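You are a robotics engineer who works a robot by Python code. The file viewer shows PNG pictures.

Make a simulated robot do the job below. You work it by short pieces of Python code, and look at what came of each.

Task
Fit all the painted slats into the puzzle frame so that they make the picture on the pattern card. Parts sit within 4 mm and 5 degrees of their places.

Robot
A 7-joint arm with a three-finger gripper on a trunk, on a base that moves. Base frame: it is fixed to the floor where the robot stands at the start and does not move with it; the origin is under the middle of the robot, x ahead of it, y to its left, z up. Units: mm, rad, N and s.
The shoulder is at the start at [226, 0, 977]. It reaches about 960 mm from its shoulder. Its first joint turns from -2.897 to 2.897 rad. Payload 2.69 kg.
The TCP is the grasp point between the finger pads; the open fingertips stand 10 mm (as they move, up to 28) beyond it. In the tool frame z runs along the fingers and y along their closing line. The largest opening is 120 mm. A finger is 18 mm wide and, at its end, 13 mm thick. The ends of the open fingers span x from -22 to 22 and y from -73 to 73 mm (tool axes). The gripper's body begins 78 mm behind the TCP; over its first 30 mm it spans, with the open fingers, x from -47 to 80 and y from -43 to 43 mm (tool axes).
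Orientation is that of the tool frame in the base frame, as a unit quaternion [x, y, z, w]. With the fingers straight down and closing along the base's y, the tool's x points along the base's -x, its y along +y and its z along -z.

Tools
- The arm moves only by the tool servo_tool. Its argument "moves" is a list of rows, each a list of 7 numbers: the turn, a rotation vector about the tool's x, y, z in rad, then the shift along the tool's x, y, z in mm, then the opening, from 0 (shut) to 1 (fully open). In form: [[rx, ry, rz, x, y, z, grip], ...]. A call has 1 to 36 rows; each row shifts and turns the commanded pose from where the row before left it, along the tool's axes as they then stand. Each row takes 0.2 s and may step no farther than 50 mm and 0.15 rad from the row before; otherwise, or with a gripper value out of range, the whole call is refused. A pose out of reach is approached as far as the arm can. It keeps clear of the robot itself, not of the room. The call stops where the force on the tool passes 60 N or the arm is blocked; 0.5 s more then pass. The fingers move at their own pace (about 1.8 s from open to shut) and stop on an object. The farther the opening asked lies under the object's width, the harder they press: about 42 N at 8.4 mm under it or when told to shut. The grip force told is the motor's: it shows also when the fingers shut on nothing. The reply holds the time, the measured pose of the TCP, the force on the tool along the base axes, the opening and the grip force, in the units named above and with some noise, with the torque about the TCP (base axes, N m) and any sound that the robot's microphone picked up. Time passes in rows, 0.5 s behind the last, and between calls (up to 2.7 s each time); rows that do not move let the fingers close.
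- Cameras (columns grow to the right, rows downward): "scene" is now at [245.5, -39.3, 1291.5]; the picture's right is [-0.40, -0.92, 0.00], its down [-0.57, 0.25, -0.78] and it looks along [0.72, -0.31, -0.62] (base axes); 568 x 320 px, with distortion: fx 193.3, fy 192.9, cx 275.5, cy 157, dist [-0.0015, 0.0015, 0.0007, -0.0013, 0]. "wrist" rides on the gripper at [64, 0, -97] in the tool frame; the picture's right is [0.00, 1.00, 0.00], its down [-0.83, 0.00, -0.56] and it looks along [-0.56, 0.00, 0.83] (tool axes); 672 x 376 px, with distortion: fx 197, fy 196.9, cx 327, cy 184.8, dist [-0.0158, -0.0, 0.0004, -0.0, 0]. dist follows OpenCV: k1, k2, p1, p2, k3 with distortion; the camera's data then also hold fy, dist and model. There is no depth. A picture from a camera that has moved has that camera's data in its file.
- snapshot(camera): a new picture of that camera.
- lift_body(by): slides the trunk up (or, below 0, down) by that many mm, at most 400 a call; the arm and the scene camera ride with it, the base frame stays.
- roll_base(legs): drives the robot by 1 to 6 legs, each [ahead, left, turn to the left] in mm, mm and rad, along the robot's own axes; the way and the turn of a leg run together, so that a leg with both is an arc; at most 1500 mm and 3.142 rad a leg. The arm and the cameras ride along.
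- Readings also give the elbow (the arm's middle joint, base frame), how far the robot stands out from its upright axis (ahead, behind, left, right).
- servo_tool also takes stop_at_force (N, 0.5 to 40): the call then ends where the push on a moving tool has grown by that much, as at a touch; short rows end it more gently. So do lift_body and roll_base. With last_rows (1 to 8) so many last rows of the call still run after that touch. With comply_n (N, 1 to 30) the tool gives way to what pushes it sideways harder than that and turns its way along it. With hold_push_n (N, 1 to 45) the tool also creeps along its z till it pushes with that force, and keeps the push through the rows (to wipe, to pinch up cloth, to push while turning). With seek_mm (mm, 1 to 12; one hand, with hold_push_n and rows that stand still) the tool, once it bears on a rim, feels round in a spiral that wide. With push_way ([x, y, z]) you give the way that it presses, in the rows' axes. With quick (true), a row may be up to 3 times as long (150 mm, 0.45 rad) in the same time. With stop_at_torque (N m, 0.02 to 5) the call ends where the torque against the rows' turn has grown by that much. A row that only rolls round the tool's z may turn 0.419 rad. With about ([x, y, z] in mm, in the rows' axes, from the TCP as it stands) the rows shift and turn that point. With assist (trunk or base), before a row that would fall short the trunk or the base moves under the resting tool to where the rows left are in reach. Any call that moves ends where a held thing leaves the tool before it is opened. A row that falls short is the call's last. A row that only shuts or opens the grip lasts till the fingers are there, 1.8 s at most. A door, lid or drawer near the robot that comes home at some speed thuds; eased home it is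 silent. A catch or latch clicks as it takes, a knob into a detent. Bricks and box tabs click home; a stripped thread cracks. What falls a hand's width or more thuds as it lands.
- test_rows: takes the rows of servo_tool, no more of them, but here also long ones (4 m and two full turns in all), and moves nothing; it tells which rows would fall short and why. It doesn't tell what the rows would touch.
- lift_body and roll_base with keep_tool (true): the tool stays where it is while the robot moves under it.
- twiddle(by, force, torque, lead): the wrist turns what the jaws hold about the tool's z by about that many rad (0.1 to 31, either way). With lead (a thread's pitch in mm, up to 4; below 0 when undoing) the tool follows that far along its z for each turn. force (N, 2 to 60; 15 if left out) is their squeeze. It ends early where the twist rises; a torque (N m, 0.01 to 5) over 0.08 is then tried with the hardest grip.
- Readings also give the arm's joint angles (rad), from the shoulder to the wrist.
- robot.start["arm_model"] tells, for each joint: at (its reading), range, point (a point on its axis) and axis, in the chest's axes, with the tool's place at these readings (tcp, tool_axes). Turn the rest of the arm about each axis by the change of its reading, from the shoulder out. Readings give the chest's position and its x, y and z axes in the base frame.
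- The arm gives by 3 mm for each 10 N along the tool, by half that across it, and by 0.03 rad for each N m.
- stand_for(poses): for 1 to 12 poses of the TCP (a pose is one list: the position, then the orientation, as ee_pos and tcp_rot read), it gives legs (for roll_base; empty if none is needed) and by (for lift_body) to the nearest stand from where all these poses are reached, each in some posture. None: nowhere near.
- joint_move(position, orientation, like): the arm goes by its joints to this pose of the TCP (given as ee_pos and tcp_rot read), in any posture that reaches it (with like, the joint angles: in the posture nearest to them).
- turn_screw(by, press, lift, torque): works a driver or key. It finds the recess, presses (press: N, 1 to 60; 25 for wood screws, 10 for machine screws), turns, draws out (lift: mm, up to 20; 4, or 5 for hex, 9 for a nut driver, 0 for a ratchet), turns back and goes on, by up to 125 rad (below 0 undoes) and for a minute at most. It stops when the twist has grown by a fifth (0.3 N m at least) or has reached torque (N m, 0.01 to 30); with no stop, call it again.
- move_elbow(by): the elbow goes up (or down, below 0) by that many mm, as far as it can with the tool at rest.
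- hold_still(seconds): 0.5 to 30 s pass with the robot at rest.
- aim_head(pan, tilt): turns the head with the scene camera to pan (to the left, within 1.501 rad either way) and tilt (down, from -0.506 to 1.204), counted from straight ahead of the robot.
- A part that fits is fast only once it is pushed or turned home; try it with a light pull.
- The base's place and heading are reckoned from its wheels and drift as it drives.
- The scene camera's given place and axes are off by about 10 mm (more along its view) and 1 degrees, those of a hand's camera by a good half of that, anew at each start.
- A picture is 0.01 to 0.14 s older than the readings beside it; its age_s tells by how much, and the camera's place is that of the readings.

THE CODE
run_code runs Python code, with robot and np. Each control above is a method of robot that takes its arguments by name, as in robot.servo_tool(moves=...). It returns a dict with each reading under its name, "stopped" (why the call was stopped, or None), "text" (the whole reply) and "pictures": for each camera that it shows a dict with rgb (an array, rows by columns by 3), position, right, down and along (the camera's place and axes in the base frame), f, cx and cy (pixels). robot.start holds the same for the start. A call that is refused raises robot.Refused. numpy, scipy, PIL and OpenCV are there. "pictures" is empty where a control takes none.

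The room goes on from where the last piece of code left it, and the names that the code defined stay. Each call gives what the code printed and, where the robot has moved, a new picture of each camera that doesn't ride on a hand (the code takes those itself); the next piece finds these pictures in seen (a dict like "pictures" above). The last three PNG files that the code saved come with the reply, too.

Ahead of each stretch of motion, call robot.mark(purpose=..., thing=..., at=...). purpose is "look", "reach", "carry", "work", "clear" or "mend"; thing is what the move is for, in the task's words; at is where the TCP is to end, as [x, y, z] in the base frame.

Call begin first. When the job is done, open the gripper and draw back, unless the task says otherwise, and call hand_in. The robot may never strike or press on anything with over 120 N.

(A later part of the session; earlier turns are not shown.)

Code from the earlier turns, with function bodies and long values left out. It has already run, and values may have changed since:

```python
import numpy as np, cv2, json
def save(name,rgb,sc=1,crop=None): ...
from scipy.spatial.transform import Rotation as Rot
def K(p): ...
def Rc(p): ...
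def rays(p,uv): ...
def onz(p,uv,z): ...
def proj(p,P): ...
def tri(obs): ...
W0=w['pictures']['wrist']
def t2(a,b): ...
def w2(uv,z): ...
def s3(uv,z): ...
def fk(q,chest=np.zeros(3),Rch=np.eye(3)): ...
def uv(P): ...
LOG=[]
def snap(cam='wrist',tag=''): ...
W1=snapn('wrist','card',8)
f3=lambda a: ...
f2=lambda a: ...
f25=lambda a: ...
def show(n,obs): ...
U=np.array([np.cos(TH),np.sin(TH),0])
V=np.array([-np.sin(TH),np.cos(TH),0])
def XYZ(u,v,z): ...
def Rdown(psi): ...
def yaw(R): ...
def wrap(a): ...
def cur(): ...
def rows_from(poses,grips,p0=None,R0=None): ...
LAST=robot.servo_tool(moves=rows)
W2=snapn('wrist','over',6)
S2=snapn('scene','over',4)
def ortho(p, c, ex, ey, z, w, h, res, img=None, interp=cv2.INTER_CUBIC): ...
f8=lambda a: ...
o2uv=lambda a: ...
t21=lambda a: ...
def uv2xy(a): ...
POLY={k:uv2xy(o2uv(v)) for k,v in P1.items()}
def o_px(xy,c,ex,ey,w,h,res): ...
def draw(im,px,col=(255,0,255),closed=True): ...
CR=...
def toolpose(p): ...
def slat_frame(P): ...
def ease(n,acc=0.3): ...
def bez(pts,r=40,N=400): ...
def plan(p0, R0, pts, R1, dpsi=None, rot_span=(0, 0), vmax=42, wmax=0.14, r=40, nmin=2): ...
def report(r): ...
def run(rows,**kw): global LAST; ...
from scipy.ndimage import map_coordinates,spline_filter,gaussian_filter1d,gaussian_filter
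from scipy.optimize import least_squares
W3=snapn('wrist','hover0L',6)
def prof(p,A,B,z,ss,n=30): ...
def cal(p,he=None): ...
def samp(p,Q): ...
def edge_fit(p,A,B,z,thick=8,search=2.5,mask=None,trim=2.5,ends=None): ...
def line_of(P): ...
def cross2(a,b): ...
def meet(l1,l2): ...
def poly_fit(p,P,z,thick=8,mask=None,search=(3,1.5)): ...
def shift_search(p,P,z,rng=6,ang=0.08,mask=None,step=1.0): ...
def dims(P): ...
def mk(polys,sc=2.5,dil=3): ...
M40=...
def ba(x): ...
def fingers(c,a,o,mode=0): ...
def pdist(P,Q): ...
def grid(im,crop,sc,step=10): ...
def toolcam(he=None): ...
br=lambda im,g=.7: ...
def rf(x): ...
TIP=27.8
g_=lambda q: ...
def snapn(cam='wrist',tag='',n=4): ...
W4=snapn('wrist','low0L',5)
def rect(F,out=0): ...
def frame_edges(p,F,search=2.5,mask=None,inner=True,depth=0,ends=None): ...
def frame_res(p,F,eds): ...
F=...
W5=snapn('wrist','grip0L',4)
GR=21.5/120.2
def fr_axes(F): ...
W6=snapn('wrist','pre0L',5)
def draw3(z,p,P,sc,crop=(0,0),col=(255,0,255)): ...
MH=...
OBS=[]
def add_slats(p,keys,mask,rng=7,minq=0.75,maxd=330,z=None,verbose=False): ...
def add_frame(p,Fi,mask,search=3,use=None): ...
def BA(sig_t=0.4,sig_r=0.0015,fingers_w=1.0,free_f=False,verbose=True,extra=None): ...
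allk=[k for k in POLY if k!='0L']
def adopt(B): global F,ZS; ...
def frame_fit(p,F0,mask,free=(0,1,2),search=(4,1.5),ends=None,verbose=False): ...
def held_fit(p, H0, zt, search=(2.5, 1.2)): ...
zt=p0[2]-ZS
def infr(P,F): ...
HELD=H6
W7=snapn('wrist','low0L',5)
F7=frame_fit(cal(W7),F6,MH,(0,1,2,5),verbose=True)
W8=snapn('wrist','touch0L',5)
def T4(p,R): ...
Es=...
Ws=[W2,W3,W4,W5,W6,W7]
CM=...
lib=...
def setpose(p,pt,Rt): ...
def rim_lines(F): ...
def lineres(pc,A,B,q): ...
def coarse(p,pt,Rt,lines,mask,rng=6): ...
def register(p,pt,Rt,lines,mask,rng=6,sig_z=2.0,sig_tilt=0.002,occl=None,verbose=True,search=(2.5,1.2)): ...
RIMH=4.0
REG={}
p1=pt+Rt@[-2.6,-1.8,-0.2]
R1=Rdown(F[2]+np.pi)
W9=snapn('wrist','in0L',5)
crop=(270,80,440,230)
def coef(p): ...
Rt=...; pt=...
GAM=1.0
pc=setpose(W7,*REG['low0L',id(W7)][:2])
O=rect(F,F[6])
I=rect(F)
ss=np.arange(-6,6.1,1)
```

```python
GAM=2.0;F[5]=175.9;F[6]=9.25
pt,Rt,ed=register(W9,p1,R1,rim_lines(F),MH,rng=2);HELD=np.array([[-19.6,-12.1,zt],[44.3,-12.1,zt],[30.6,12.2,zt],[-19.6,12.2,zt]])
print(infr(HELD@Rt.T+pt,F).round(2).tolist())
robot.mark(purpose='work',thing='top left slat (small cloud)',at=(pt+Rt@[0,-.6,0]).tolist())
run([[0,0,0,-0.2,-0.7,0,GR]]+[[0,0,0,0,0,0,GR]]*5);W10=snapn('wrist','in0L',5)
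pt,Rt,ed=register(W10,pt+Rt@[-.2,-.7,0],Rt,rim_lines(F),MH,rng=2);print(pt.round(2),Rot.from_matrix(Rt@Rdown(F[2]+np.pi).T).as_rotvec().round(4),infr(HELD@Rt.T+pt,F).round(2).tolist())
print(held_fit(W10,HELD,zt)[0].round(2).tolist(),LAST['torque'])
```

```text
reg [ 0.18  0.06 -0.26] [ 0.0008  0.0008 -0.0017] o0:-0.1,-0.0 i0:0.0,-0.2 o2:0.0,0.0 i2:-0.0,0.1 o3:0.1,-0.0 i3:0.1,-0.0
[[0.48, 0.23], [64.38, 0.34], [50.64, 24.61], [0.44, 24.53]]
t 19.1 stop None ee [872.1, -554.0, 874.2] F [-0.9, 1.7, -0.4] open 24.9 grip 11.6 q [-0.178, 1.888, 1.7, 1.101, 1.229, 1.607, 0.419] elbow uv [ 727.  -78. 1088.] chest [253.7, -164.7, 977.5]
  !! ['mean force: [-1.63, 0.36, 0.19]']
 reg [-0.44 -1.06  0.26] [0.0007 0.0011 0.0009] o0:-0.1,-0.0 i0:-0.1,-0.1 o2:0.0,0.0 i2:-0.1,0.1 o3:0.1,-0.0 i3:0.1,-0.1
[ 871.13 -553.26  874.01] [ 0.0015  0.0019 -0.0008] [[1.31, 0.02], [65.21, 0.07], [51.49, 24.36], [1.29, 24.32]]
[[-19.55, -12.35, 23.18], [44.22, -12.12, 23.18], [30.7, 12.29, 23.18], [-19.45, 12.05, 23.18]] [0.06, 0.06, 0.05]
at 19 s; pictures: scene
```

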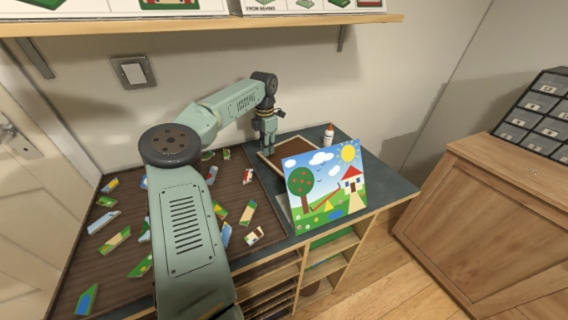

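```python
PT10,RT10=pt,Rt
lib=open('lib2.py').read().replace('y[:,0]-y[:,3]-25]','y[:,0]-y[:,3]-24.3]');open('lib2.py','w').write(lib);exec(lib)
for p,m,md in ((W2,M40,420),(W3,M40,420),(W4,M40|MH,400),(W5,MH,400)):
    got=add_slats(p,allk,m,rng=4,maxd=md,minq=.6)
for p in (W6,W7,W8):
    pt_,Rt_,ed=register(p,*toolpose(p),rim_lines(F),MH,verbose=False)
    for A,B,q,w_,nm,e in ed: OBS.append((p,'F'+nm[0],int(nm[1]),q,w_))
add_frame(W2,F,M40,2.5,[('i',2),('i',3),('o',0),('o',1)]);add_frame(W3,F,M40,2.5,[('i',3),('o',0)])
B1=BA(sig_t=1.0,sig_r=0.002);print(B1['dp'].round(4));B2=BA(sig_t=1.0,sig_r=0.002,free_f=True)
for k in sorted(B1['POLY']): D=dims(B1['POLY'][k]);print(k,uv(np.r_[B1['POLY'][k].mean(0),0])[0,:2],D[:,0].round(1),'w %.1f'%(D[0,1]+D[1,1]),sum(o[1]==k for o in OBS))
L=S2['last'];_,_,pts,axs=fk(L['joint angles'],np.array(L['chest position']),np.array(L['chest axes']).T);tp2=np.array(L['ee_pos']);Rt2=Rot.from_quat(L['tcp_rot']).as_matrix()
crop=(90,25,230,220);z=cv2.resize(br(S2['rgb'])[crop[1]:crop[3],crop[0]:crop[2]],None,fx=6,fy=6,interpolation=cv2.INTER_CUBIC)
def circ(c,ax,r): a=np.cross(ax,[.3,.2,1]);a/=np.linalg.norm(a);b=np.cross(ax,a);return np.array([c+r*(a*np.cos(t)+b*np.sin(t)) for t in np.linspace(0,6.283,24)[:-1]])
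for h in (-45,45): draw3(z,S2,circ(pts[5]+h*axs[5],axs[5],48),6,crop)
draw3(z,S2,circ(tp2+[0,0,150],np.array([0,0,1.]),42),6,crop)
for zz in (-78,-135): draw3(z,S2,np.array([(-47,-43,zz),(47,-43,zz),(47,43,zz),(-47,43,zz)])@Rt2.T+tp2,6,crop,(0,255,255))
save('o1.png',z)
p=setpose(W6,*REG['pre0L',id(W6)][:2]);print('back edge',uv(onz(p,f25([(352,0),(440,465),(535,860)]),820)))
```

```text
cost 21.3 n 232 med|r| 0.14 fing 0.74 HE [ 0.0164  0.0051 -0.0014] [-8.01 -5.07  7.81] cam [ 65.   -5.9 -88.4] ZS 833.92+-0.79 f 1.0
 F [ 797.429 -632.904   -1.556  844.965  199.837  175.519    9.236] sd [0.81 0.95 0.   0.65 1.21 0.53 0.08]
[[ 1.1000e-03  3.0000e-04 -1.6000e-03  1.8636e+00 -1.3400e-02 -1.3042e+00]
 [-3.0000e-04 -0.0000e+00  8.0000e-04  1.4350e-01  1.0340e-01  4.4290e-01]
 [-2.0000e-04 -1.0000e-04  1.8000e-03  1.6130e-01  7.1110e-01  4.5300e-01]
 [-2.0000e-03  2.0000e-04  6.0000e-04 -4.7170e-01 -9.2300e-02  4.6740e-01]
 [ 1.0000e-04  6.0000e-04  4.0000e-04 -7.9590e-01 -1.1210e-01  2.1540e-01]
 [ 1.0000e-03 -3.0000e-04  6.0000e-04  6.2800e-01  2.1920e-01 -6.4290e-01]
 [-1.0000e-03  1.0000e-03 -5.0000e-04 -1.0118e+00 -1.1136e+00  5.6900e-02]]
cost 19.4 n 232 med|r| 0.13 fing 0.7 HE [ 0.0108  0.0047 -0.0002] [-7.96 -5.78  7.75] cam [ 65.6  -5.9 -88.1] ZS 832.70+-1.00 f 0.987
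 F [ 797.614 -631.079   -1.558  843.811  198.493  175.097    9.22 ] sd [0.8  1.35 0.   0.88 1.4  0.58 0.08]
0M [1001.   85.] [-20.3  32.2  36.7 -40.7] w 24.4 2
0R [1018.  -56.] [-39.4  34.6  33.9 -32.3] w 24.5 6
1L [794. -26.] [-39.6  31.4  42.7 -40. ] w 24.3 3
1M [ 698. -122.] [-38.9  43.2  25.2 -26.6] w 24.4 8
2M [883. -52.] [-44.5  35.5  28.  -25. ] w 24.4 4
2R [ 943. -123.] [-37.7  42.4  43.7 -45.3] w 24.2 4
3R [ 893. -241.] [-36.2  28.   26.8 -24.1] w 24.4 11
4L [941.  21.] [-40.6  53.3  35.9 -40.1] w 24.3 7
4R [ 670. -192.] [-20.2  24.4  24.6 -26. ] w 24.2 8
5M [ 792. -117.] [-39.   46.5  30.8 -33.3] w 24.4 10
5R [793. 133.] [-29.   37.6  37.2 -40.1] w 24.5 4
6L [705.  54.] [-38.6  26.8  42.5 -38.5] w 24.3 9
6M [666. 162.] [-32.2  27.7  16.9 -15.4] w 24.3 4
6R [ 744. -199.] [-31.8  40.8  40.8 -43.8] w 24.4 12
back edge [[1115. -411.  820.]
 [1114. -268.  820.]
 [1103.  136.  820.]]
at 19 s; pictures: o1.png
```

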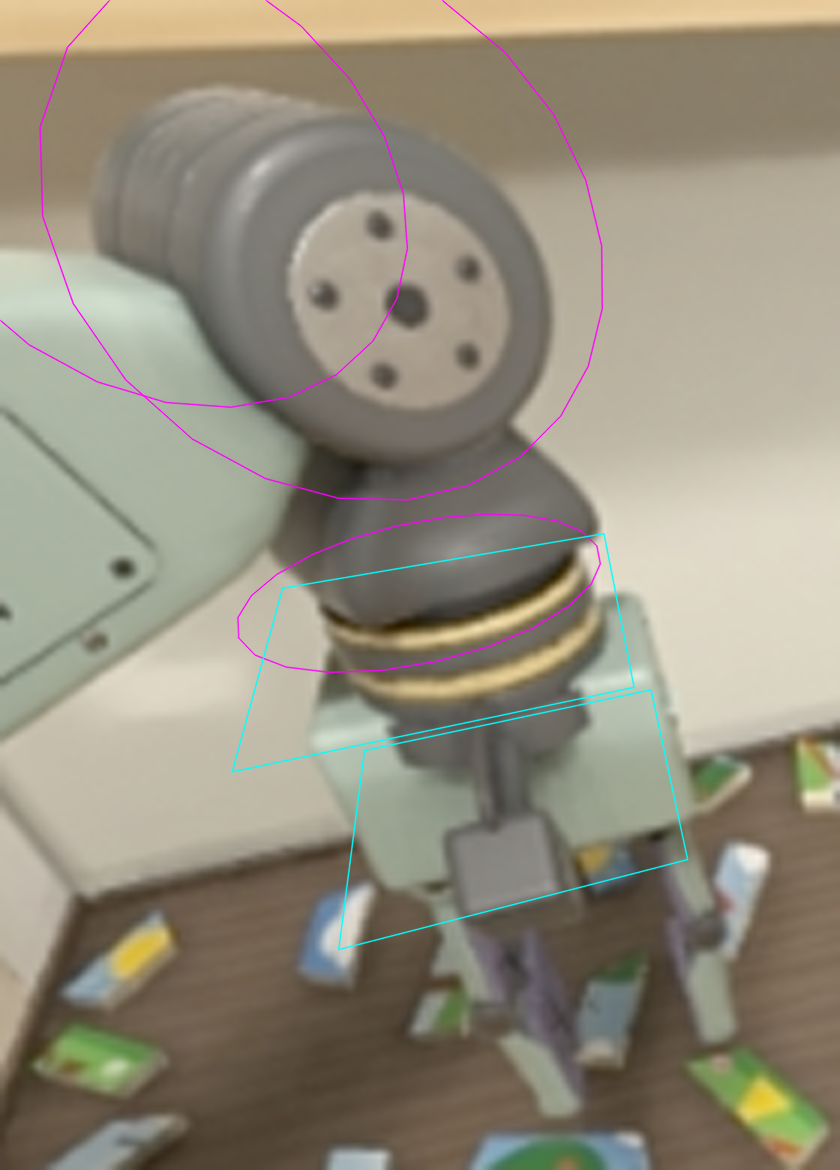

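```python
for k,v in B1['POLY'].items(): POLY[k]=v
ZS=833.5;ZTOP=850.6;WID=24.3
MF=mk([[(738,408),(760,398),(785,400),(783,578),(752,580),(748,612),(730,630),(665,880),(650,940),(510,940),(545,860),(675,585),(665,540),(675,512),(708,500),(735,440)],
 [(897,358),(940,355),(955,390),(990,445),(1020,445),(1055,470),(1055,500),(1190,715),(1330,940),(1030,940),(990,840),(950,670),(925,625),(905,622),(880,505),(885,440)]])
MO=M40|mk([[(722,408),(750,398),(778,400),(770,480),(755,578),(725,580),(722,612),(708,630),(655,880),(640,940),(510,940),(545,860),(645,585),(638,540),(650,512),(690,500),(715,440)],
 [(908,358),(960,352),(975,390),(1010,445),(1050,445),(1085,470),(1085,500),(1205,715),(1335,940),(1040,940),(1005,840),(955,660),(950,625),(930,622),(895,495),(898,440)]],dil=1)
lib='''
PLACED={}   # key -> outline in frame coordinates (x from the left wall, y down from the top wall)
TRAY=[k for k in POLY if k!='0L'];HIST=[]
def fromfr(P): fc,ex,ey=fr_axes(F);P=np.array(P,float).reshape(-1,2);return fc+(P[:,:1]-F[4]/2)*ex+(F[5]/2-P[:,1:2])*ey
def reported(p):
    a,Ra=toolpose(p);L=p['last'];Rb=Rot.from_quat(L['tcp_rot']).as_matrix()
    return (a+np.array(L['ee_pos']))/2,Rot.from_matrix([Ra,Rb]).mean().as_matrix()
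def move(poses,grips,**kw):
    global EST
    if not hasattr(grips,'__len__'): grips=[grips]*len(poses)
    rows=rows_from(poses,[g/120.2 for g in grips],*EST);r=run(rows,**kw);EST=(poses[-1][0].copy(),poses[-1][1].copy());return r
def grip_pose(k,dx=0,dy=0,mode=0):
    c,a=slat_frame(POLY[k]);d=np.array([np.cos(a),np.sin(a)]);n=np.array([-d[1],d[0]]);return c+dx*d+dy*n,a,Rdown(a+(np.pi if mode==0 else 0))
RIMS=None
def room(k,dx=0,dy=0,o=35,mode=0):
    g,a,_=grip_pose(k,dx,dy,mode);fs=fingers(g,a,o,mode);pts=np.concatenate(fs);u,v=pts@U[:2],pts@V[:2]
    r=[(round(min(pdist(f,POLY[j]) for f in fs),1),j) for j in TRAY if j!=k and np.linalg.norm(POLY[j].mean(0)-g)<110]
    r+=[(round(u.min()-TRAYBOX[0],1),'front'),(round(TRAYBOX[1]-u.max(),1),'back'),(round(v.min()-TRAYBOX[2],1),'right'),(round(TRAYBOX[3]-v.max(),1),'left')]
    return [(float(a),b) for a,b in sorted(r)[:2]]
def q7_for(q,psi_now,phi_now,psi,phi): return q+(phi-phi_now)-(psi-psi_now)
def look_tray(k,dx=0,dy=0,o=35,mode=0,rng=7,show=True):
    global EST,WH
    WH=p=snapn('wrist','hover'+k,5);pr,Rr=reported(p);er=pr-EST[0];rv=Rot.from_matrix(Rr@EST[1].T).as_rotvec()
    EST=(pr,Rot.from_rotvec(rv*.7).as_matrix()@EST[1]);p['est']=EST;coef(p);pc=setpose(p,*EST)
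    P,v=shift_search(pc,POLY[k],ZS,rng,0.1,MO);P,E=poly_fit(pc,P,ZS,10,None)
    D=dims(P);print(k,'arrive err',er.round(1),rv.round(3),'moved',(P-POLY[k]).mean(0).round(1),'score %.1f'%v,'x',D[:,0].round(1),'w',(D[0,1]-D[3,1]).round(1),(D[1,1]-D[2,1]).round(1),[None if e is None else round(e['qual'],1) for e in E])
    POLY[k]=P;print(' room',room(k,dx,dy,o,mode))
    if show:
        g,a,_=grip_pose(k,dx,dy,mode);d=np.array([np.cos(a),np.sin(a),0]);n=np.array([-d[1],d[0],0]);im=br(ortho(pc,g,d,n,ZS,150,84,5),.8);draw(im,o_px(P,g,d,n,150,84,5))
        for f in fingers(g,a,o,mode): draw(im,o_px(f,g,d,n,150,84,5),(255,255,0))
        save('hover.png',im)
def go_hover(k,name,dx=0,dy=0,o=35,mode=0,dpsi=None,via=(),zc=905,pre=(),clear=None):
    g,a,R1=grip_pose(k,dx,dy,mode);p1=np.r_[g,ZS+TIP+12];p0,R0=EST
    poses=plan(p0,R0,[np.r_[p0[:2],zc+8]]+[XYZ(*v) for v in via]+[np.r_[g,zc],p1],R1,dpsi,rot_span=(14,10))
    t=robot.test_rows(moves=rows_from(poses,[o/120.2]*len(poses),*EST)[:36])['text']
    if 'every row' not in t: print('NOT RUN',t);return False
    robot.mark(purpose='reach',thing=name,at=p1.tolist());r=move(poses,o)
    if not r['stopped']: look_tray(k,dx,dy,o,mode)
def release(name,adj=(0,0,0),o=31):
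    p1=EST[0]+EST[1]@np.array(adj,float);robot.mark(purpose='clear',thing=name,at=p1.tolist())
    ps=([(p1,EST[1])] if np.any(adj) else [])+[(p1,EST[1])];return move(ps,[21.5]*(len(ps)-1)+[o])
'''
open('lib4.py','w').write(lib);exec(lib)
TRAYBOX=[640,1087,-266,215]
EST=(PT10.copy(),RT10.copy())
PLACED['0L']=infr(HELD@RT10.T+PT10,F)+[-.7,.2]
release('top left slat (small cloud)',(-0.7,0.4,0))
print(room('0R'));go_hover('0R','top right slat (sun)')
```

```text
t 20.2 stop None ee [871.0, -553.3, 874.8] F [-0.6, 0.0, 0.3] open 31.5 grip 0.0 q [-0.183, 1.89, 1.698, 1.108, 1.229, 1.607, 0.419] elbow uv [ 728.  -73. 1086.] chest [253.8, -164.7, 977.5]
[(23.0, '2L'), (37.7, '4L')]
t 23.4 stop None ee [975.8, -289.9, 871.2] F [-0.1, 0.5, 0.5] open 35.2 grip 0.1 q [-0.651, 1.794, 1.545, 1.127, 1.377, 1.684, 2.485] elbow uv [ 686.   80. 1056.] chest [253.8, -164.7, 977.5]
0R arrive err [-1.  -1.1 -1.7] [-0.005  0.     0.002] moved [-6.6  0.4] score 7.9 x [-36.2  28.8  28.7 -26.2] w 24.6 24.5 [1.4, 1.8, 2.0, 0.1]
 room [(28.9, '2L'), (35.7, '4L')]
at 23 s; pictures: scene, hover.png
```

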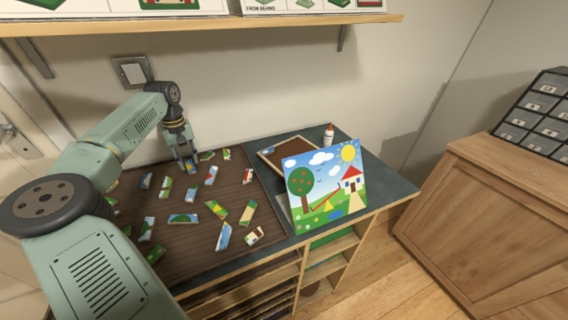

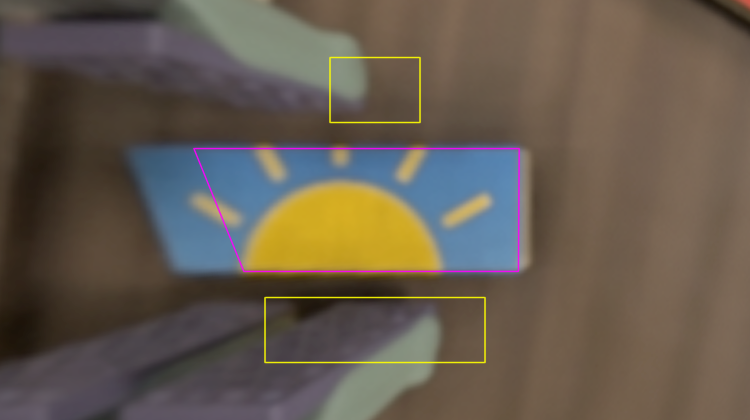

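```python
def fix(k,xs,dx=0,dy=0):
    g,a,_=grip_pose(k,dx,dy);d=np.array([np.cos(a),np.sin(a)]);n=np.array([-d[1],d[0]]);y=(POLY[k]-g)@n;x=(POLY[k]-g)@d
    x=[xo if xn is None else xn for xo,xn in zip(x,xs)];P=np.array([g+xi*d+yi*n for xi,yi in zip(x,y)])
    POLY[k],E=poly_fit(setpose(WH,*WH['est']),P,ZS,10,None,(2,1.2));D=dims(POLY[k]);print(k,D.round(1).tolist(),[None if e is None else round(e['qual'],1) for e in E])
fix('0R',[-49.6,None,None,-40])
pc=setpose(WH,*WH['est']);cc=XYZ(1020,-40,0);im=br(ortho(pc,cc,-V,U,ZS,440,220,3.5))
for k in TRAY: draw(im,o_px(POLY[k],cc,-V,U,440,220,3.5))
save('o1.png',im);save('w.png',br(WH['rgb'],.85),2)
```

```text
0R [[-42.7, 12.3], [35.4, 12.3], [35.3, -12.3], [-32.9, -12.3]] [1.3, 1.8, 1.9, 1.5]
at 23 s; pictures: o1.png, w.png
```

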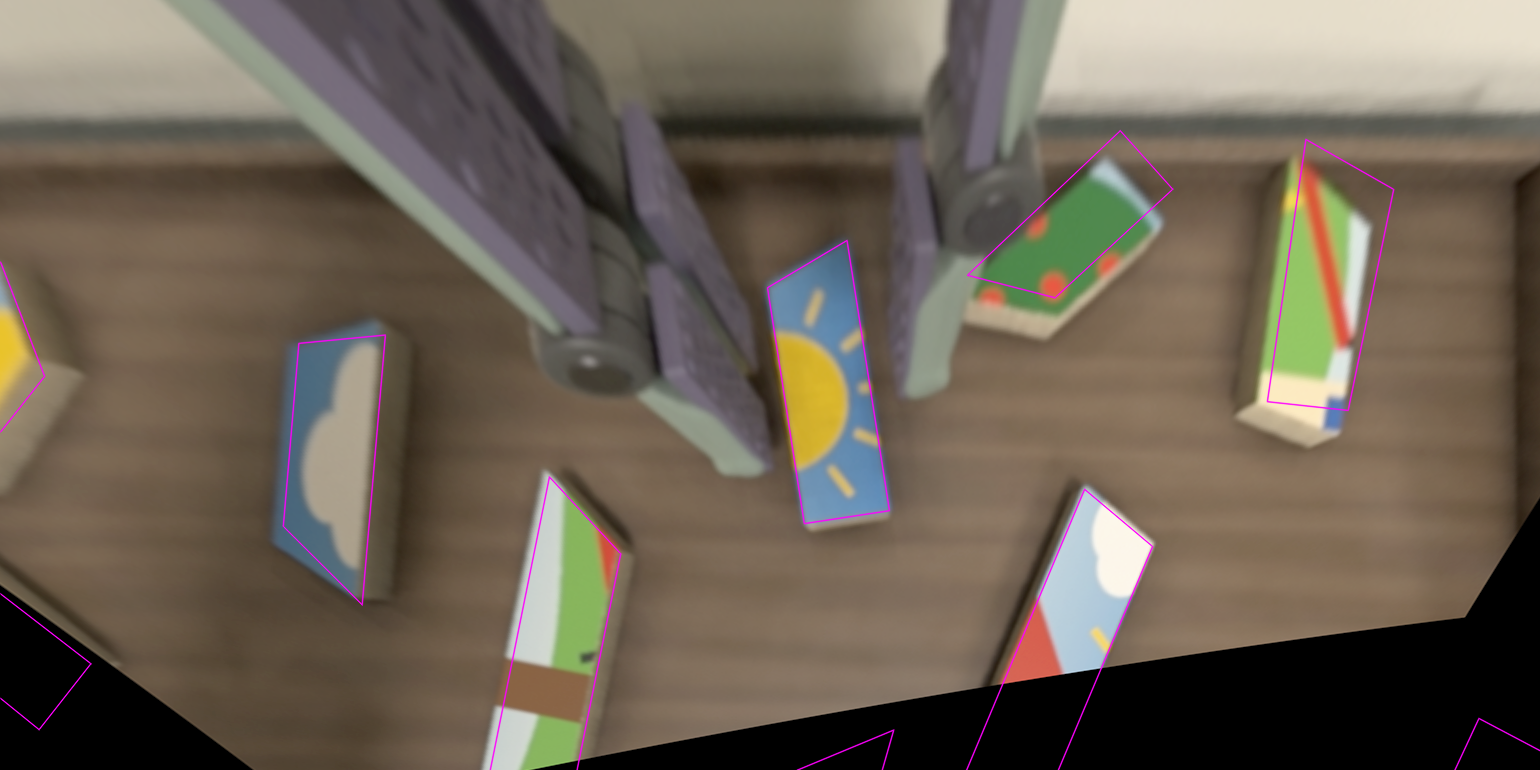

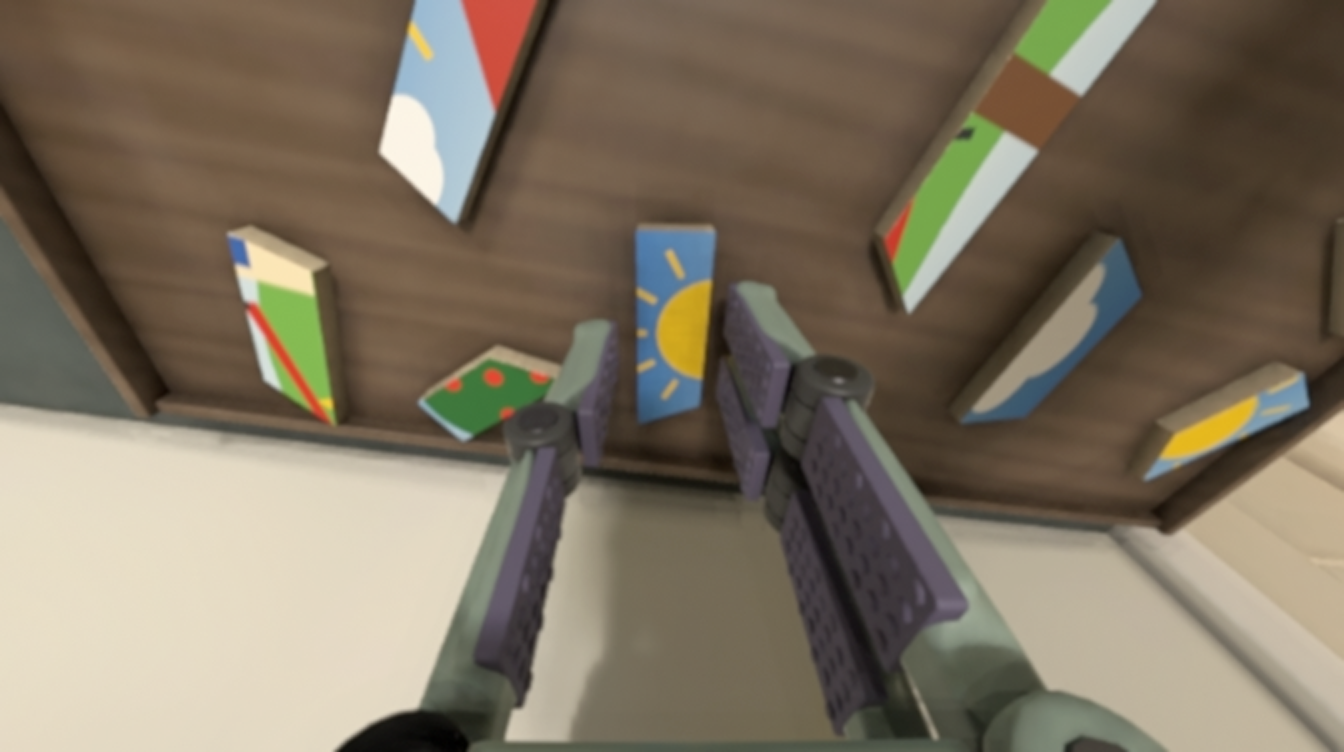

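```python
def from_o(px,cc,w,h,res): px=np.array(px,float);return cc[:2]+((px[:,:1]+.5)/res-w/2)*(-V[:2])+(h/2-(px[:,1:]+.5)/res)*U[:2]
for k,px in (('2L',[(1161,222),(1056,316),(955,293),(1104,155)]),('4M',[(1370,224),(1339,432),(1258,401),(1297,155)]),('0M',[(272,541),(287,347),(379,320),(360,597)])):
    P=from_o(px,cc,440,220,3.5);POLY[k],E=poly_fit(pc,P,ZS,10,MO,(2,1.2));print(k,uv(np.r_[POLY[k].mean(0),0]),dims(POLY[k]).round(1).tolist())
for k in ('4L','2R','1R'):
    P,v=shift_search(pc,POLY[k],ZS,8,.06,MO);print(k,(P-POLY[k]).mean(0));POLY[k]=P
p=cal(W2);b=onz(p,f25([(176,600)]),820)[0];print('bottle base',uv(b),infr([b],F))
r=rays(p,f25([(0,720),(72,678),(75,658)]));o=p['position']
for d in r: t=((b-o)[:2]@d[:2])/(d[:2]@d[:2]);print(uv(o+t*d))
bs=onz(S2,f3([(770,460),(895,404)]),F[3]);print('scene frame corners',uv(bs),uv(np.c_[rect(F,9.25)[:2],[0,0]]))
d=rays(S2,f3([(993,368)]))[0];o=np.array(S2['position']);t=((b-o)[:2]@d[:2])/(d[:2]@d[:2]);print('tip',uv(o+t*d))
```

```text
2L [[1059. -126.    0.]] [[-27.4, 12.2], [13.9, 12.2], [31.4, -12.2], [-26.9, -12.2]]
4M [[1043. -196.    0.]] [[-21.3, 12.3], [38.6, 12.2], [32.9, -12.2], [-38.7, -12.3]]
0M [[1001.   87.    0.]] [[-26.5, 12.4], [29.3, 12.4], [39.3, -12.4], [-40.3, -12.4]]
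4L [2. 1.]
2R [1. 0.]
1R [-1.  3.]
bottle base [[ 964. -621.  820.]] [[293.12857648  90.82730569]]
[[ 960. -623.  925.]]
[[ 965. -620.  891.]]
[[ 957. -625.  881.]]
scene frame corners [[ 971. -310.  845.]
 [1026. -521.  845.]] [[ 989. -303.    0.]
 [1041. -515.    0.]]
tip [[ 957. -628.  914.]]
at 23 s; pictures: none, as the robot has not moved
```

```python
lib='''
SHAPE={'0L':np.array([[-19.6,12.15],[44.3,12.15],[30.6,-12.15],[-19.6,-12.15]])}
def hull_mask(pc,polys,zs,dil=3):
    m=np.zeros((376,672),np.uint8)
    for P in polys:
        P=np.array(P);pts=np.concatenate([P[i]+(P[(i+1)%4]-P[i])*np.linspace(0,1,8)[:,None] for i in range(4)])
        X=np.concatenate([np.c_[pts[:,:2],np.full(len(pts),z)] for z in zs]);X=X[(X-pc['position'])@Rc(pc)[:,2]>30]
        if len(X)>2: cv2.fillConvexPoly(m,cv2.convexHull(np.round(proj(pc,X)).astype(np.int32)),1)
    return cv2.dilate(m,np.ones((2*dil+1,2*dil+1),np.uint8))>0
def held_mask(): return hull_mask(toolcam(),[HELD],[HELD[0,2],HELD[0,2]+10],4)
def tool_for(k,x0,yc,z,th=0):
    """tool pose that puts the held slat's x=0 (grip) point at frame x0, its middle at frame yc"""
    R=Rdown(F[2]+th+(np.pi if MODE==0 else 0));xy=fromfr([x0,yc])[0]-R[:2,:2]@[0,YH];return np.r_[xy,z],R
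YH=0.05;MODE=0
def set_held(xs):
    global HELD
    sg=1 if MODE==0 else -1
    HELD=np.c_[sg*np.array(xs),YH+sg*np.array([-1,-1,1,1])*WID/2,np.full(4,ZT)]
def held_x(): return HELD[:,0]*(1 if MODE==0 else -1)
def pick_carry(k,name,xL=None,xR=None,dx=0,dy=0,o=35,mode=0,dpsi=None,via=(),zc=905,yoff=2.0,zt=23.8):
    """xL: frame x of the slat's top left corner (or xR: of its top right corner) while it hovers"""
    global ZT,MODE,CUR
    g,a,R1=grip_pose(k,dx,dy,mode);ZT=zt;MODE=mode;CUR=k;D=dims(POLY[k]);xs=D[:,0]-dx
    if k[1]=='L': xs[[0,3]]=xs[[0,3]].mean()
    if k[1]=='R': xs[[1,2]]=xs[[1,2]].mean()
    SHAPE[k]=np.c_[xs,np.array([1,1,-1,-1])*WID/2];set_held(xs)
    p1=np.r_[g,ZS+zt];far=np.linalg.norm((p1-EST[0])[:2])
    down=[(np.r_[EST[0][:2]+(g-EST[0][:2])*.7,p1[2]+13],R1)]*int(far>4)+[(p1+[0,0,9],R1),(p1+[0,0,2.5],R1),(p1,R1),(p1,R1)]
    x0=xL-xs[0] if xL is not None else xR-xs[1]
    p2,R2=tool_for(k,x0,YROW(int(k[0]))+yoff,ZTOP+5+10+zt)
    poses=plan(p1,R1,[np.r_[p1[:2],zc]]+[XYZ(*v) for v in via]+[np.r_[p2[:2],zc+8],p2],R2,dpsi,rot_span=(16,10))
    t=robot.test_rows(moves=rows_from((down+poses)[:36],[.2]*36,*EST))['text']
    if 'every row' not in t: print('NOT RUN',t);return False
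    robot.mark(purpose='reach',thing=name,at=p1.tolist());r=move(down,[o]*(len(down)-1)+[21.5])
    if r['stopped'] or not 23.5<r['opening']<26.5: print('GRIP?');return False
    robot.mark(purpose='carry',thing=name,at=p2.tolist());r=move(poses,21.5)
    if k in TRAY: TRAY.remove(k)
    if not r['stopped']: look_frame()
def YROW(r): return 12.25+r*24.8
def nb(k,dr=0,dc=0):
    r=int(k[0])+dr;c='LMR'.index(k[1])+dc
    return '%d%s'%(r,'LMR'[c]) if 0<=r<7 and 0<=c<3 else None
def free_edges(k):
    P=PLACED[k];out=[]
    for i in range(4):
        if i==0 and k[0]!='0': continue
        if i==1 and nb(k,0,1) in PLACED: continue
        if i==3 and nb(k,0,-1) in PLACED: continue
        out.append(i)
    return out
def fit_placed(pc,k,mask,search=(3.0,1.3)):
    P0=PLACED[k].copy();c=P0.mean(0);x=np.zeros(3)
    def shape(x): s_,c_=np.sin(x[2]),np.cos(x[2]);return (P0-c)@np.array([[c_,s_],[-s_,c_]])+c+x[:2]
    below=[fromfr(PLACED[j]) for j in PLACED if int(j[0])==int(k[0])+1];m2=mask|hull_mask(pc,below,[ZTOP],3) if below else mask
    for se in search:
        Q=np.c_[fromfr(shape(x)),np.full(4,ZTOP)];ed=[]
        for i in free_edges(k):
            rim=(i==0)or(i==3 and k[1]=='L')or(i==1 and k[1]=='R')or(i==2 and k[0]=='6')
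            e=edge_fit(pc,Q[i],Q[(i+1)%4],None,5.8 if rim else 10,se,m2 if i==2 else mask,3)
            if e is not None and e['n']>=7 and e['qual']>.3: n=e['n'];ed.append((i,e['q'][[n//6,-1-n//6]],min(1,n/30)**.5*min(1,e['qual'])*(.5 if rim else 1)))
        if not ed: return None
        def rr(x):
            Q=np.c_[fromfr(shape(x)),np.full(4,ZTOP)];return np.r_[np.concatenate([lineres(pc,Q[i],Q[(i+1)%4],q)*w/.25 for i,q,w in ed]),x/[1.,1.,.015]]
        x=least_squares(rr,x,x_scale=[1,1,.02],loss='soft_l1').x
    return shape(x),x,[e[0] for e in ed]
def look_frame(held=True,rng=6,update=None,show=True,refit=True,sig_z=2.0):
    global EST,WF,PCF
    WF=p=snapn('wrist','frame',5);coef(p);pr,Rr=reported(p);E0=EST
    pt,Rt=EST
    if rng>3: pt=(pr+pt)/2;pt[2]=pr[2];Rt=Rot.from_matrix([Rr,Rr,Rt]).mean().as_matrix()
    m0=(MF|held_mask()) if held else MO|MF
    pc=setpose(p,pt,Rt);m1=m0|hull_mask(pc,[fromfr(P) for P in PLACED.values()],[ZTOP,ZTOP-6],4)
    pt,Rt,ed=register(p,pt,Rt,rim_lines(F),m1,rng=rng,sig_z=sig_z);EST=(pt,Rt);p['est']=EST;p['ed']=ed;PCF=pc=setpose(p,pt,Rt)
    print(' vs plan',(E0[1].T@(pt-E0[0])).round(2),Rot.from_matrix(E0[1].T@Rt).as_rotvec().round(4),'vs reported',(pt-pr).round(1))
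    if held and refit:
        H0=HELD if MODE==0 else HELD[[2,3,0,1]];H,E=held_fit(p,H0,ZT,(3.5,1.3));sh=[(H[[1,2],0]-H0[[1,2],0]).mean(),(H[[0,3],0]-H0[[0,3],0]).mean()]
        print(' held: near end %.2f (q %.1f) far end %.2f (q %.1f) sides'%(sh[0],E[1]['qual'],sh[1],E[3]['qual']),H[:,1].round(1))
        if E[1]['qual']>.45: HELD[:,0]+=sh[0] if (abs(sh[0]-sh[1])>.8 or E[3]['qual']<.7) else .65*sh[0]+.35*sh[1]
    if update is None:
        r=int(CUR[0]);update=[j for j in PLACED if int(j[0])>=r-1]
    for j in update:
        o=fit_placed(pc,j,m0)
        if o is not None: PLACED[j]=o[0];print('  ',j,'d',o[1].round(2),o[2],o[0].round(1).tolist())
    if held: print(' held at',infr(HELD@Rt.T+pt,F).round(1).tolist(),'bottom over tops %.1f'%(pt[2]-ZT-10-ZTOP))
    if show:
        fc,ex,ey=fr_axes(F);yc=infr([pt],F)[0,1];cc=fromfr([F[4]/2,yc-8])[0];e3=lambda v:np.r_[v,0]
        im=br(ortho(pc,cc,e3(ex),e3(ey),ZTOP,230,100,5),.8)
        for P in PLACED.values(): draw(im,o_px(fromfr(P),cc,ex,ey,230,100,5))
        par=lambda X:pc['position']+(X-pc['position'])*((ZTOP-pc['position'][2])/(X[:,2]-pc['position'][2]))[:,None]
        draw(im,o_px(par(np.c_[rect(F,F[6]),np.full(4,F[3])]),cc,ex,ey,230,100,5),(255,255,0))
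        if held: draw(im,o_px(par(HELD@Rt.T+pt),cc,ex,ey,230,100,5),(0,255,255))
        save('frame.png',im)
'''
open('lib5.py','w').write(lib);exec(lib)
pick_carry('0R','top right slat (sun)',xR=F[4]-2.5)
save('w.png',br(WF['rgb'],.85),2)
```

```text
NOT RUN would fall short: row 17 (row 17: the arm is stretched; short by 38.0 mm and 0.122 rad; no clear posture reaches the last pose from here; it does with the base 100.0 mm ahead and 0.0 to the left; it does with the tool turned by [0.0, -0.524, 0.0] rad about the base axes; with assist the robot looks for a place from which the rows are in reach)
Traceback (most recent call last):
  File "code36", line 97, in <module>
    save('w.png',br(WF['rgb'],.85),2)
                    ^^
NameError: name 'WF' is not defined
at 23 s; pictures: scene
```

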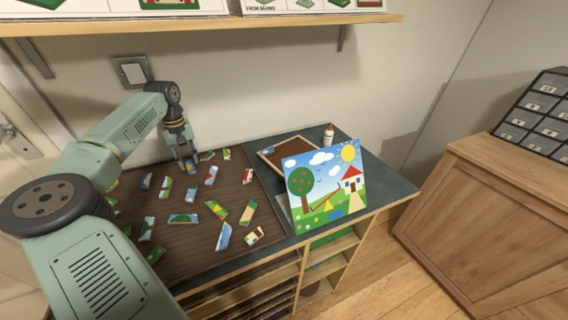

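```python
def shoulder(): return np.array(LAST['chest position'])+np.array(LAST['chest axes']).T@[100,0,0]
sh=shoulder();print(uv(sh))
def test_to(p,R,dpsi=None):
    ps=plan(*EST,[np.r_[EST[0][:2],900],np.r_[p[:2],900],p],R,dpsi,vmax=60);return robot.test_rows(moves=rows_from(ps,[.3]*len(ps),*EST))['text']
Rf=Rdown(F[2]+np.pi)
for x in (60,80,90,100,110,120):
    p=np.r_[fromfr([x,14])[0],890];print(x,np.linalg.norm(p+[0,0,235.4]-sh).round(),test_to(p,Rf)[:110])
for u in (680,660,650,640,630):
    p=XYZ(u,-130,857);print(u,np.linalg.norm(p+[0,0,235.4]-sh).round(),test_to(p,Rdown(1.2))[:160])
pl={'%d%s'%(r,c):np.r_[fromfr([x,YROW(r)])[0],892] for r in range(7) for c,x in (('L',30),('R',168))}
pk={k:np.r_[slat_frame(POLY[k])[0],857] for k in TRAY}
for us,vs in ((425,-135),(435,-150),(445,-160),(455,-170),(470,-180)):
    s_=XYZ(us,vs,977);dd=lambda D,dz=0:sorted((int(np.linalg.norm(v+[0,0,235.4+dz]-s_)),k) for k,v in D.items())
    print(us,vs,'place',dd(pl)[-3:],'far',dd(pk,35)[-3:],'near',dd(pk)[:4])
```

```text
[[ 385. -102.  978.]]
60 674.0 every row is in reach
80 686.0 every row is in reach
90 693.0 every row is in reach
100 699.0 every row is in reach
110 706.0 every row is in reach
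120 712.0 every row is in reach
680 318.0 every row is in reach
660 299.0 every row is in reach
650 290.0 every row is in reach
640 281.0 every row is in reach
630 272.0 every row is in reach
425 -135 place [(662, '2R'), (678, '1R'), (695, '0R')] far [(641, '4M'), (650, '2L'), (695, '1R')] near [(276, '4R'), (295, '1M'), (346, '6R'), (356, '6L')]
435 -150 place [(646, '2R'), (662, '1R'), (680, '0R')] far [(632, '5L'), (640, '2L'), (693, '1R')] near [(265, '4R'), (287, '1M'), (334, '6R'), (356, '6L')]
445 -160 place [(632, '2R'), (649, '1R'), (666, '0R')] far [(630, '5L'), (631, '2L'), (690, '1R')] near [(255, '4R'), (280, '1M'), (324, '6R'), (355, '6L')]
455 -170 place [(619, '2R'), (636, '1R'), (653, '0R')] far [(622, '2L'), (627, '5L'), (687, '1R')] near [(245, '4R'), (272, '1M'), (313, '6R'), (354, '6L')]
470 -180 place [(601, '2R'), (618, '1R'), (636, '0R')] far [(612, '0M'), (621, '5L'), (680, '1R')] near [(231, '4R'), (261, '1M'), (299, '6R'), (347, '5M')]
at 23 s; pictures: scene
```

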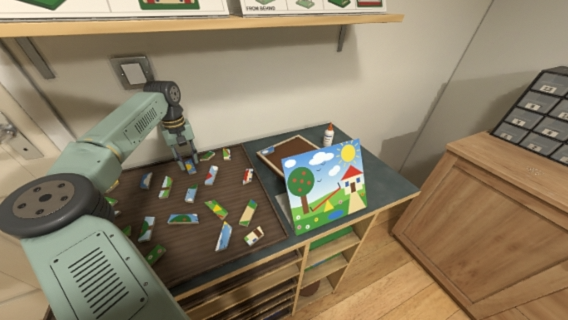

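```python
k='0R';name='top right slat (sun)';o=35;dx=0
g,a,R1=grip_pose(k);ZT=zt=23.8;MODE=0;CUR=k;xs=dims(POLY[k])[:,0];xs[[1,2]]=xs[[1,2]].mean()
SHAPE[k]=np.c_[xs,np.array([1,1,-1,-1])*WID/2];set_held(xs);p1=np.r_[g,ZS+zt];print(p1-EST[0])
robot.mark(purpose='reach',thing=name,at=p1.tolist())
r=move([(p1+[0,0,9],R1),(p1+[0,0,2.5],R1),(p1,R1),(p1,R1)],[o,o,o,21.5])
assert 23.5<r['opening']<26.5 and not r['stopped']
p2,R2=tool_for(k,F[4]-2.5-xs[1],YROW(0)+2,ZTOP+8+10+zt);SH=40*U-33*V
robot.mark(purpose='carry',thing=name,at=p2.tolist())
LAST=robot.lift_body(by=40);report(LAST);EST=(EST[0]+[0,0,40],EST[1]);TRAY.remove(k)
p3=p2-SH;poses=plan(*EST,[(EST[0]+p3)/2+[0,0,14],p3],R2,rot_span=(0,5))
t=robot.test_rows(moves=rows_from(poses,[.2]*36,*EST))['text'];print(t);assert 'every row' in t
move(poses,21.5)
L=LAST;_,_,pts,axs=fk(L['joint angles'],np.array(L['chest position'])+SH,np.array(L['chest axes']).T);print('joints after the roll',uv(pts[[1,3,5]]),axs[3].round(2))
print('card top corners',[uv(tri([(cal(W0),f2(a_)),(cal(W1),f25(b_))])[0]) for a_,b_ in (((450,672),(1007,788)),((110,633),(565,790)))])
```

```text
[  0.60847525   0.97840192 -14.25818008]
t 25.0 stop None ee [976.8, -287.7, 857.6] F [-1.3, 0.1, -0.2] open 24.2 grip 11.8 q [-0.658, 1.777, 1.555, 1.143, 1.388, 1.667, 2.487] elbow uv [ 682.   85. 1054.] chest [253.8, -164.7, 977.5]
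t 26.1 stop None ee [977.4, -289.6, 897.2] F [-0.1, 0.1, -0.8] open 24.2 grip 12.0 q [-0.658, 1.785, 1.569, 1.141, 1.374, 1.658, 2.491] elbow uv [ 687.   84. 1092.] chest [253.9, -167.1, 1016.8]
every row is in reach
t 29.5 stop None ee [838.6, -652.8, 892.8] F [1.1, 0.1, 0.1] open 24.2 grip 12.5 q [0.093, 1.82, 1.717, 0.866, 1.292, 1.621, 0.382] elbow uv [ 728. -172. 1099.] chest [253.6, -167.0, 1016.9]
joints after the roll [[ 425. -137. 1017.]
 [ 771. -204. 1101.]
 [1008. -476. 1129.]] [ 0.28  0.06 -0.96]
card top corners [array([[ 740., -294., 1003.]]), array([[ 744., -539., 1002.]])]
at 29 s; pictures: scene
```

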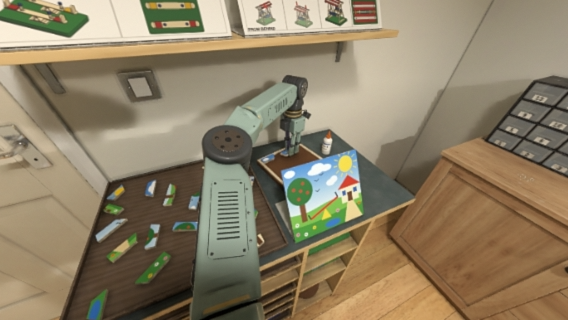

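```python
robot.mark(purpose='carry',thing=name,at=p2.tolist())
LAST=robot.roll_base(legs=[[40,-33,0]]);report(LAST);print(LAST['robot x, y, heading'])
EST=(np.array(LAST['ee_pos']),EST[1]);print(EST[0]-p2)
look_frame(rng=9)
save('w.png',br(WF['rgb'],.85),2)
```

```text
t 30.8 stop None ee [870.0, -695.5, 893.4] F [0.6, 0.2, 0.7] open 24.2 grip 12.6 q [0.093, 1.819, 1.717, 0.864, 1.292, 1.621, 0.384] elbow uv [ 772. -204. 1101.] chest [283.8, -206.7, 1016.1]
[163.5, -179.4, -0.234]
[-0.17703379 -1.35553509  1.        ]
 reg [ 0.34  3.33 -0.71] [-0.0015  0.0014 -0.0032] o0:-0.1,-0.0 i0:-0.3,-0.3 o1:-0.1,0.1 i1:0.2,-0.1 o2:0.0,0.1 i2:0.0,0.0 o3:-0.2,-0.1 i3:-0.0,-0.0
 vs plan [-4.28 -0.79  1.23] [0.0003 0.0022 0.0044] vs reported [-0.1  2.4 -0.7]
 held: near end -0.26 (q 1.1) far end 0.16 (q 2.2) sides [-12.2 -12.1  12.3  12.1]
   0L d [ 0.51 -0.22 -0.  ] [1, 2, 3] [[1.1, 0.1], [65.0, -0.0], [51.3, 24.3], [1.1, 24.4]]
 held at [[116.2, 1.3], [194.3, 1.6], [194.1, 25.9], [125.9, 25.6]] bottom over tops 7.8
at 31 s; pictures: scene, frame.png, w.png
```

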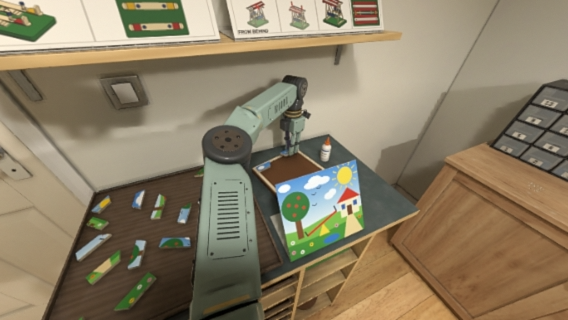

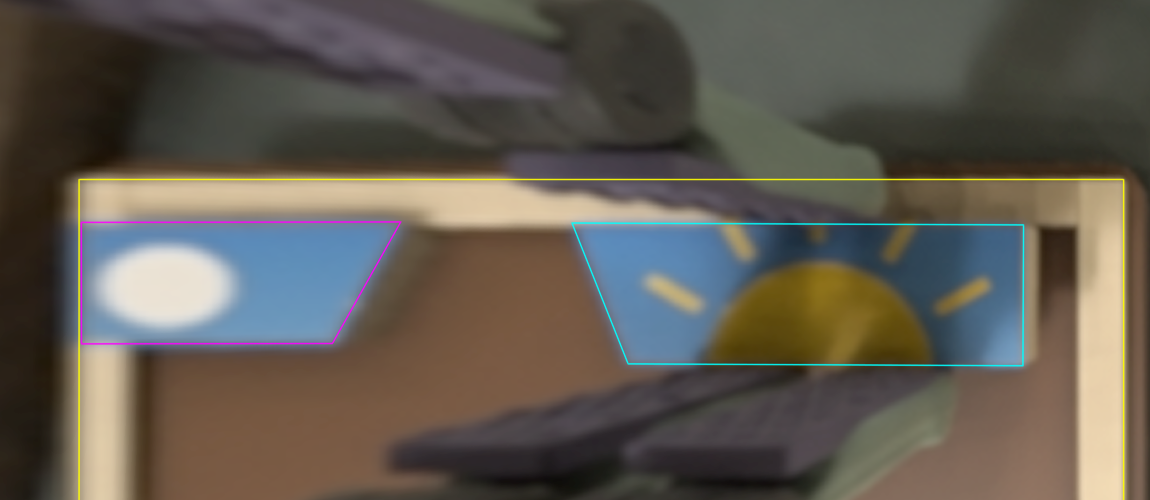

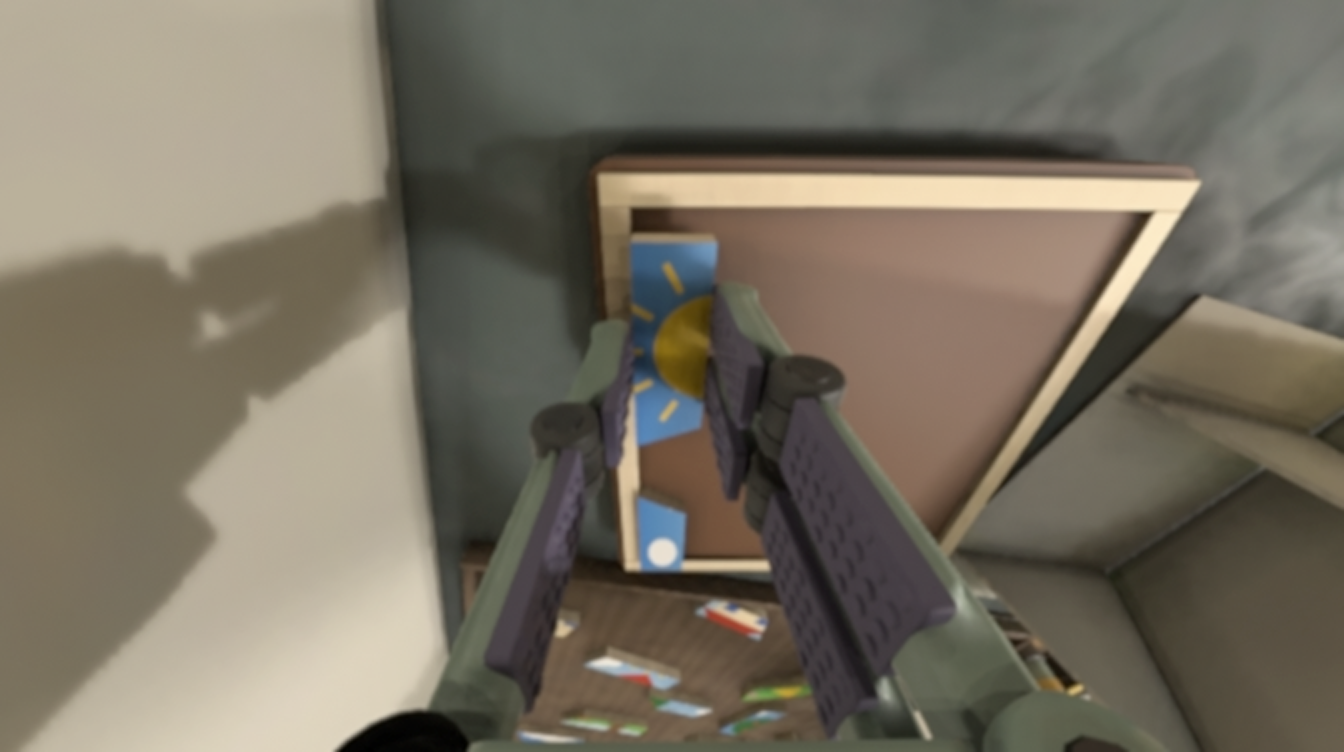

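```python
lib='''
def seat(name,x0,yc,mx=0,my=1.6,th=0,floor=False,clear=0.9,force=3.0,show=True):
    global EST,TARGET
    zr=ZTOP+ZT+0.3 if floor else ZTOP+TIP+clear;zin=ZTOP+10+ZT if not floor else F[3]+10+ZT
    pa,R=tool_for(CUR,x0+mx,yc+my,zin+2,th);pt,_=tool_for(CUR,x0,yc,zr,th);TARGET=(pt,R)
    poses=[]
    if np.linalg.norm((pa-EST[0])[:2])>1.5 and EST[0][2]>pa[2]+3: poses.append((np.r_[pa[:2],pa[2]+1.5],R))
    poses.append((pa,R));n=max(2,int(np.ceil((pa[2]-zr)/2.4)))
    poses+=[(np.r_[pa[:2],z],R) for z in np.linspace(pa[2],zr,n+1)[1:]]
    pb=poses[-1][0];m=int(np.ceil(np.linalg.norm(pt-pb)/1.3))
    poses+=[(pb+(pt-pb)*t,R) for t in np.linspace(0,1,m+1)[1:]]
    robot.mark(purpose='carry',thing=name,at=pt.tolist());r=move(poses,21.5,stop_at_force=force)
    look_frame(rng=3 if r['stopped'] else 2,show=show,refit=False,update=[]);e=EST[1].T@(pt-EST[0]);print(' to go (tool)',e.round(2),'turn %.4f'%wrap(yaw(R)-yaw(EST[1])),'of',len(poses),'rows');return e
def let_go(name,adj=(0,0,0)):
    PLACED[CUR]=infr(HELD@EST[1].T+EST[0]+EST[1]@np.array(adj,float),F);HIST.append((CUR,PLACED[CUR].copy(),WF));return release(name,adj)
'''
open('lib6.py','w').write(lib);exec(lib)
seat(name,F[4]-0.3-held_x()[1],YROW(0)+.1,mx=-1.6,my=1.5,floor=True)
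```

```text
t 32.7 stop None ee [872.5, -699.7, 875.9] F [-1.8, 0.1, 0.5] open 24.2 grip 12.7 q [0.108, 1.792, 1.728, 0.846, 1.302, 1.602, 0.387] elbow uv [ 770. -207. 1086.] chest [283.9, -207.0, 1016.1]
 reg [0.13 0.16 0.  ] [-0.0006  0.0019 -0.0025] o0:-0.1,-0.1 i0:-0.4,-0.2 o1:0.1,0.1 i1:0.1,0.1 o2:-0.1,0.1 i2:-0.0,-0.0 o3:-0.3,-0.1 i3:0.0,-0.0
 vs plan [-0.16 -0.13 -0.  ] [-0.0019  0.0006  0.0025] vs reported [-0.9  2.  -0.7]
 held at [[121.2, 0.0], [199.3, 0.2], [199.2, 24.5], [130.9, 24.3]] bottom over tops -9.7
 to go (tool) [0.16 0.13 0.  ] turn 0.0025 of 7 rows
at 33 s; pictures: scene, frame.png
```

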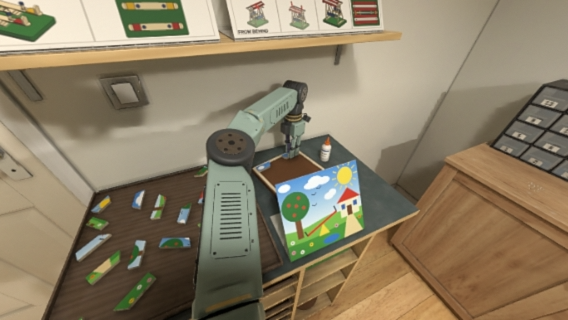

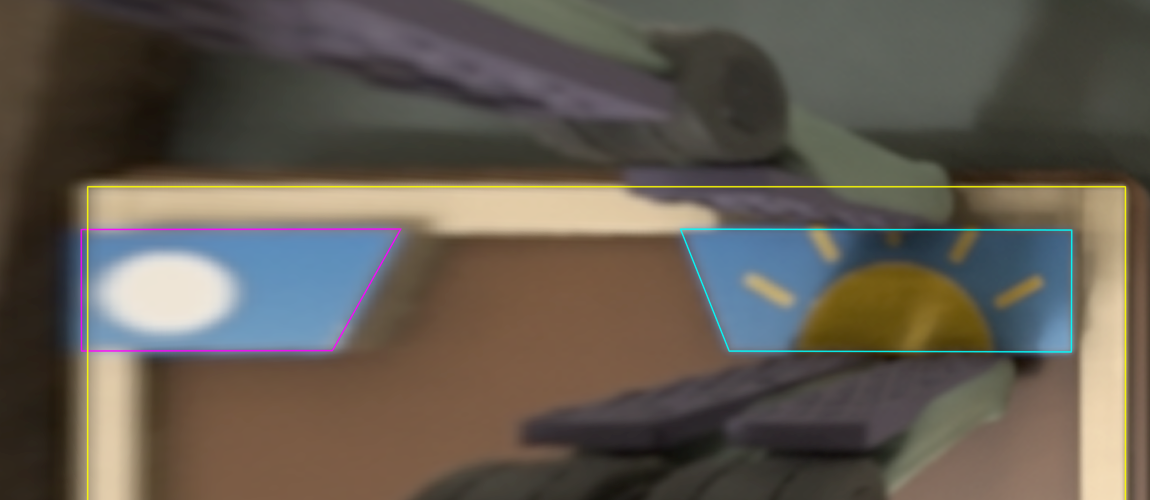

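```python
let_go(name)
name='top middle slat (big cloud)';print(room('0M'));go_hover('0M',name,via=[(985,-200,915)],rng=9)
```

```text
t 33.3 stop None ee [872.7, -699.6, 875.9] F [0.2, 0.3, 0.0] open 31.2 grip 0.0 q [0.108, 1.792, 1.728, 0.846, 1.302, 1.602, 0.387] elbow uv [ 770. -207. 1086.] chest [284.1, -207.0, 1016.1]
  !! ['mean force: [-1.18, 0.4, -0.27]']
[(29.6, '4L'), (53.7, '1R')]
Traceback (most recent call last):
  File "code41", line 3, in <module>
    name='top middle slat (big cloud)';print(room('0M'));go_hover('0M',name,via=[(985,-200,915)],rng=9)
                                                         ~~~~~~~~^^^^^^^^^^^^^^^^^^^^^^^^^^^^^^^^^^^^^^
TypeError: go_hover() got an unexpected keyword argument 'rng'
at 33 s; pictures: scene
```

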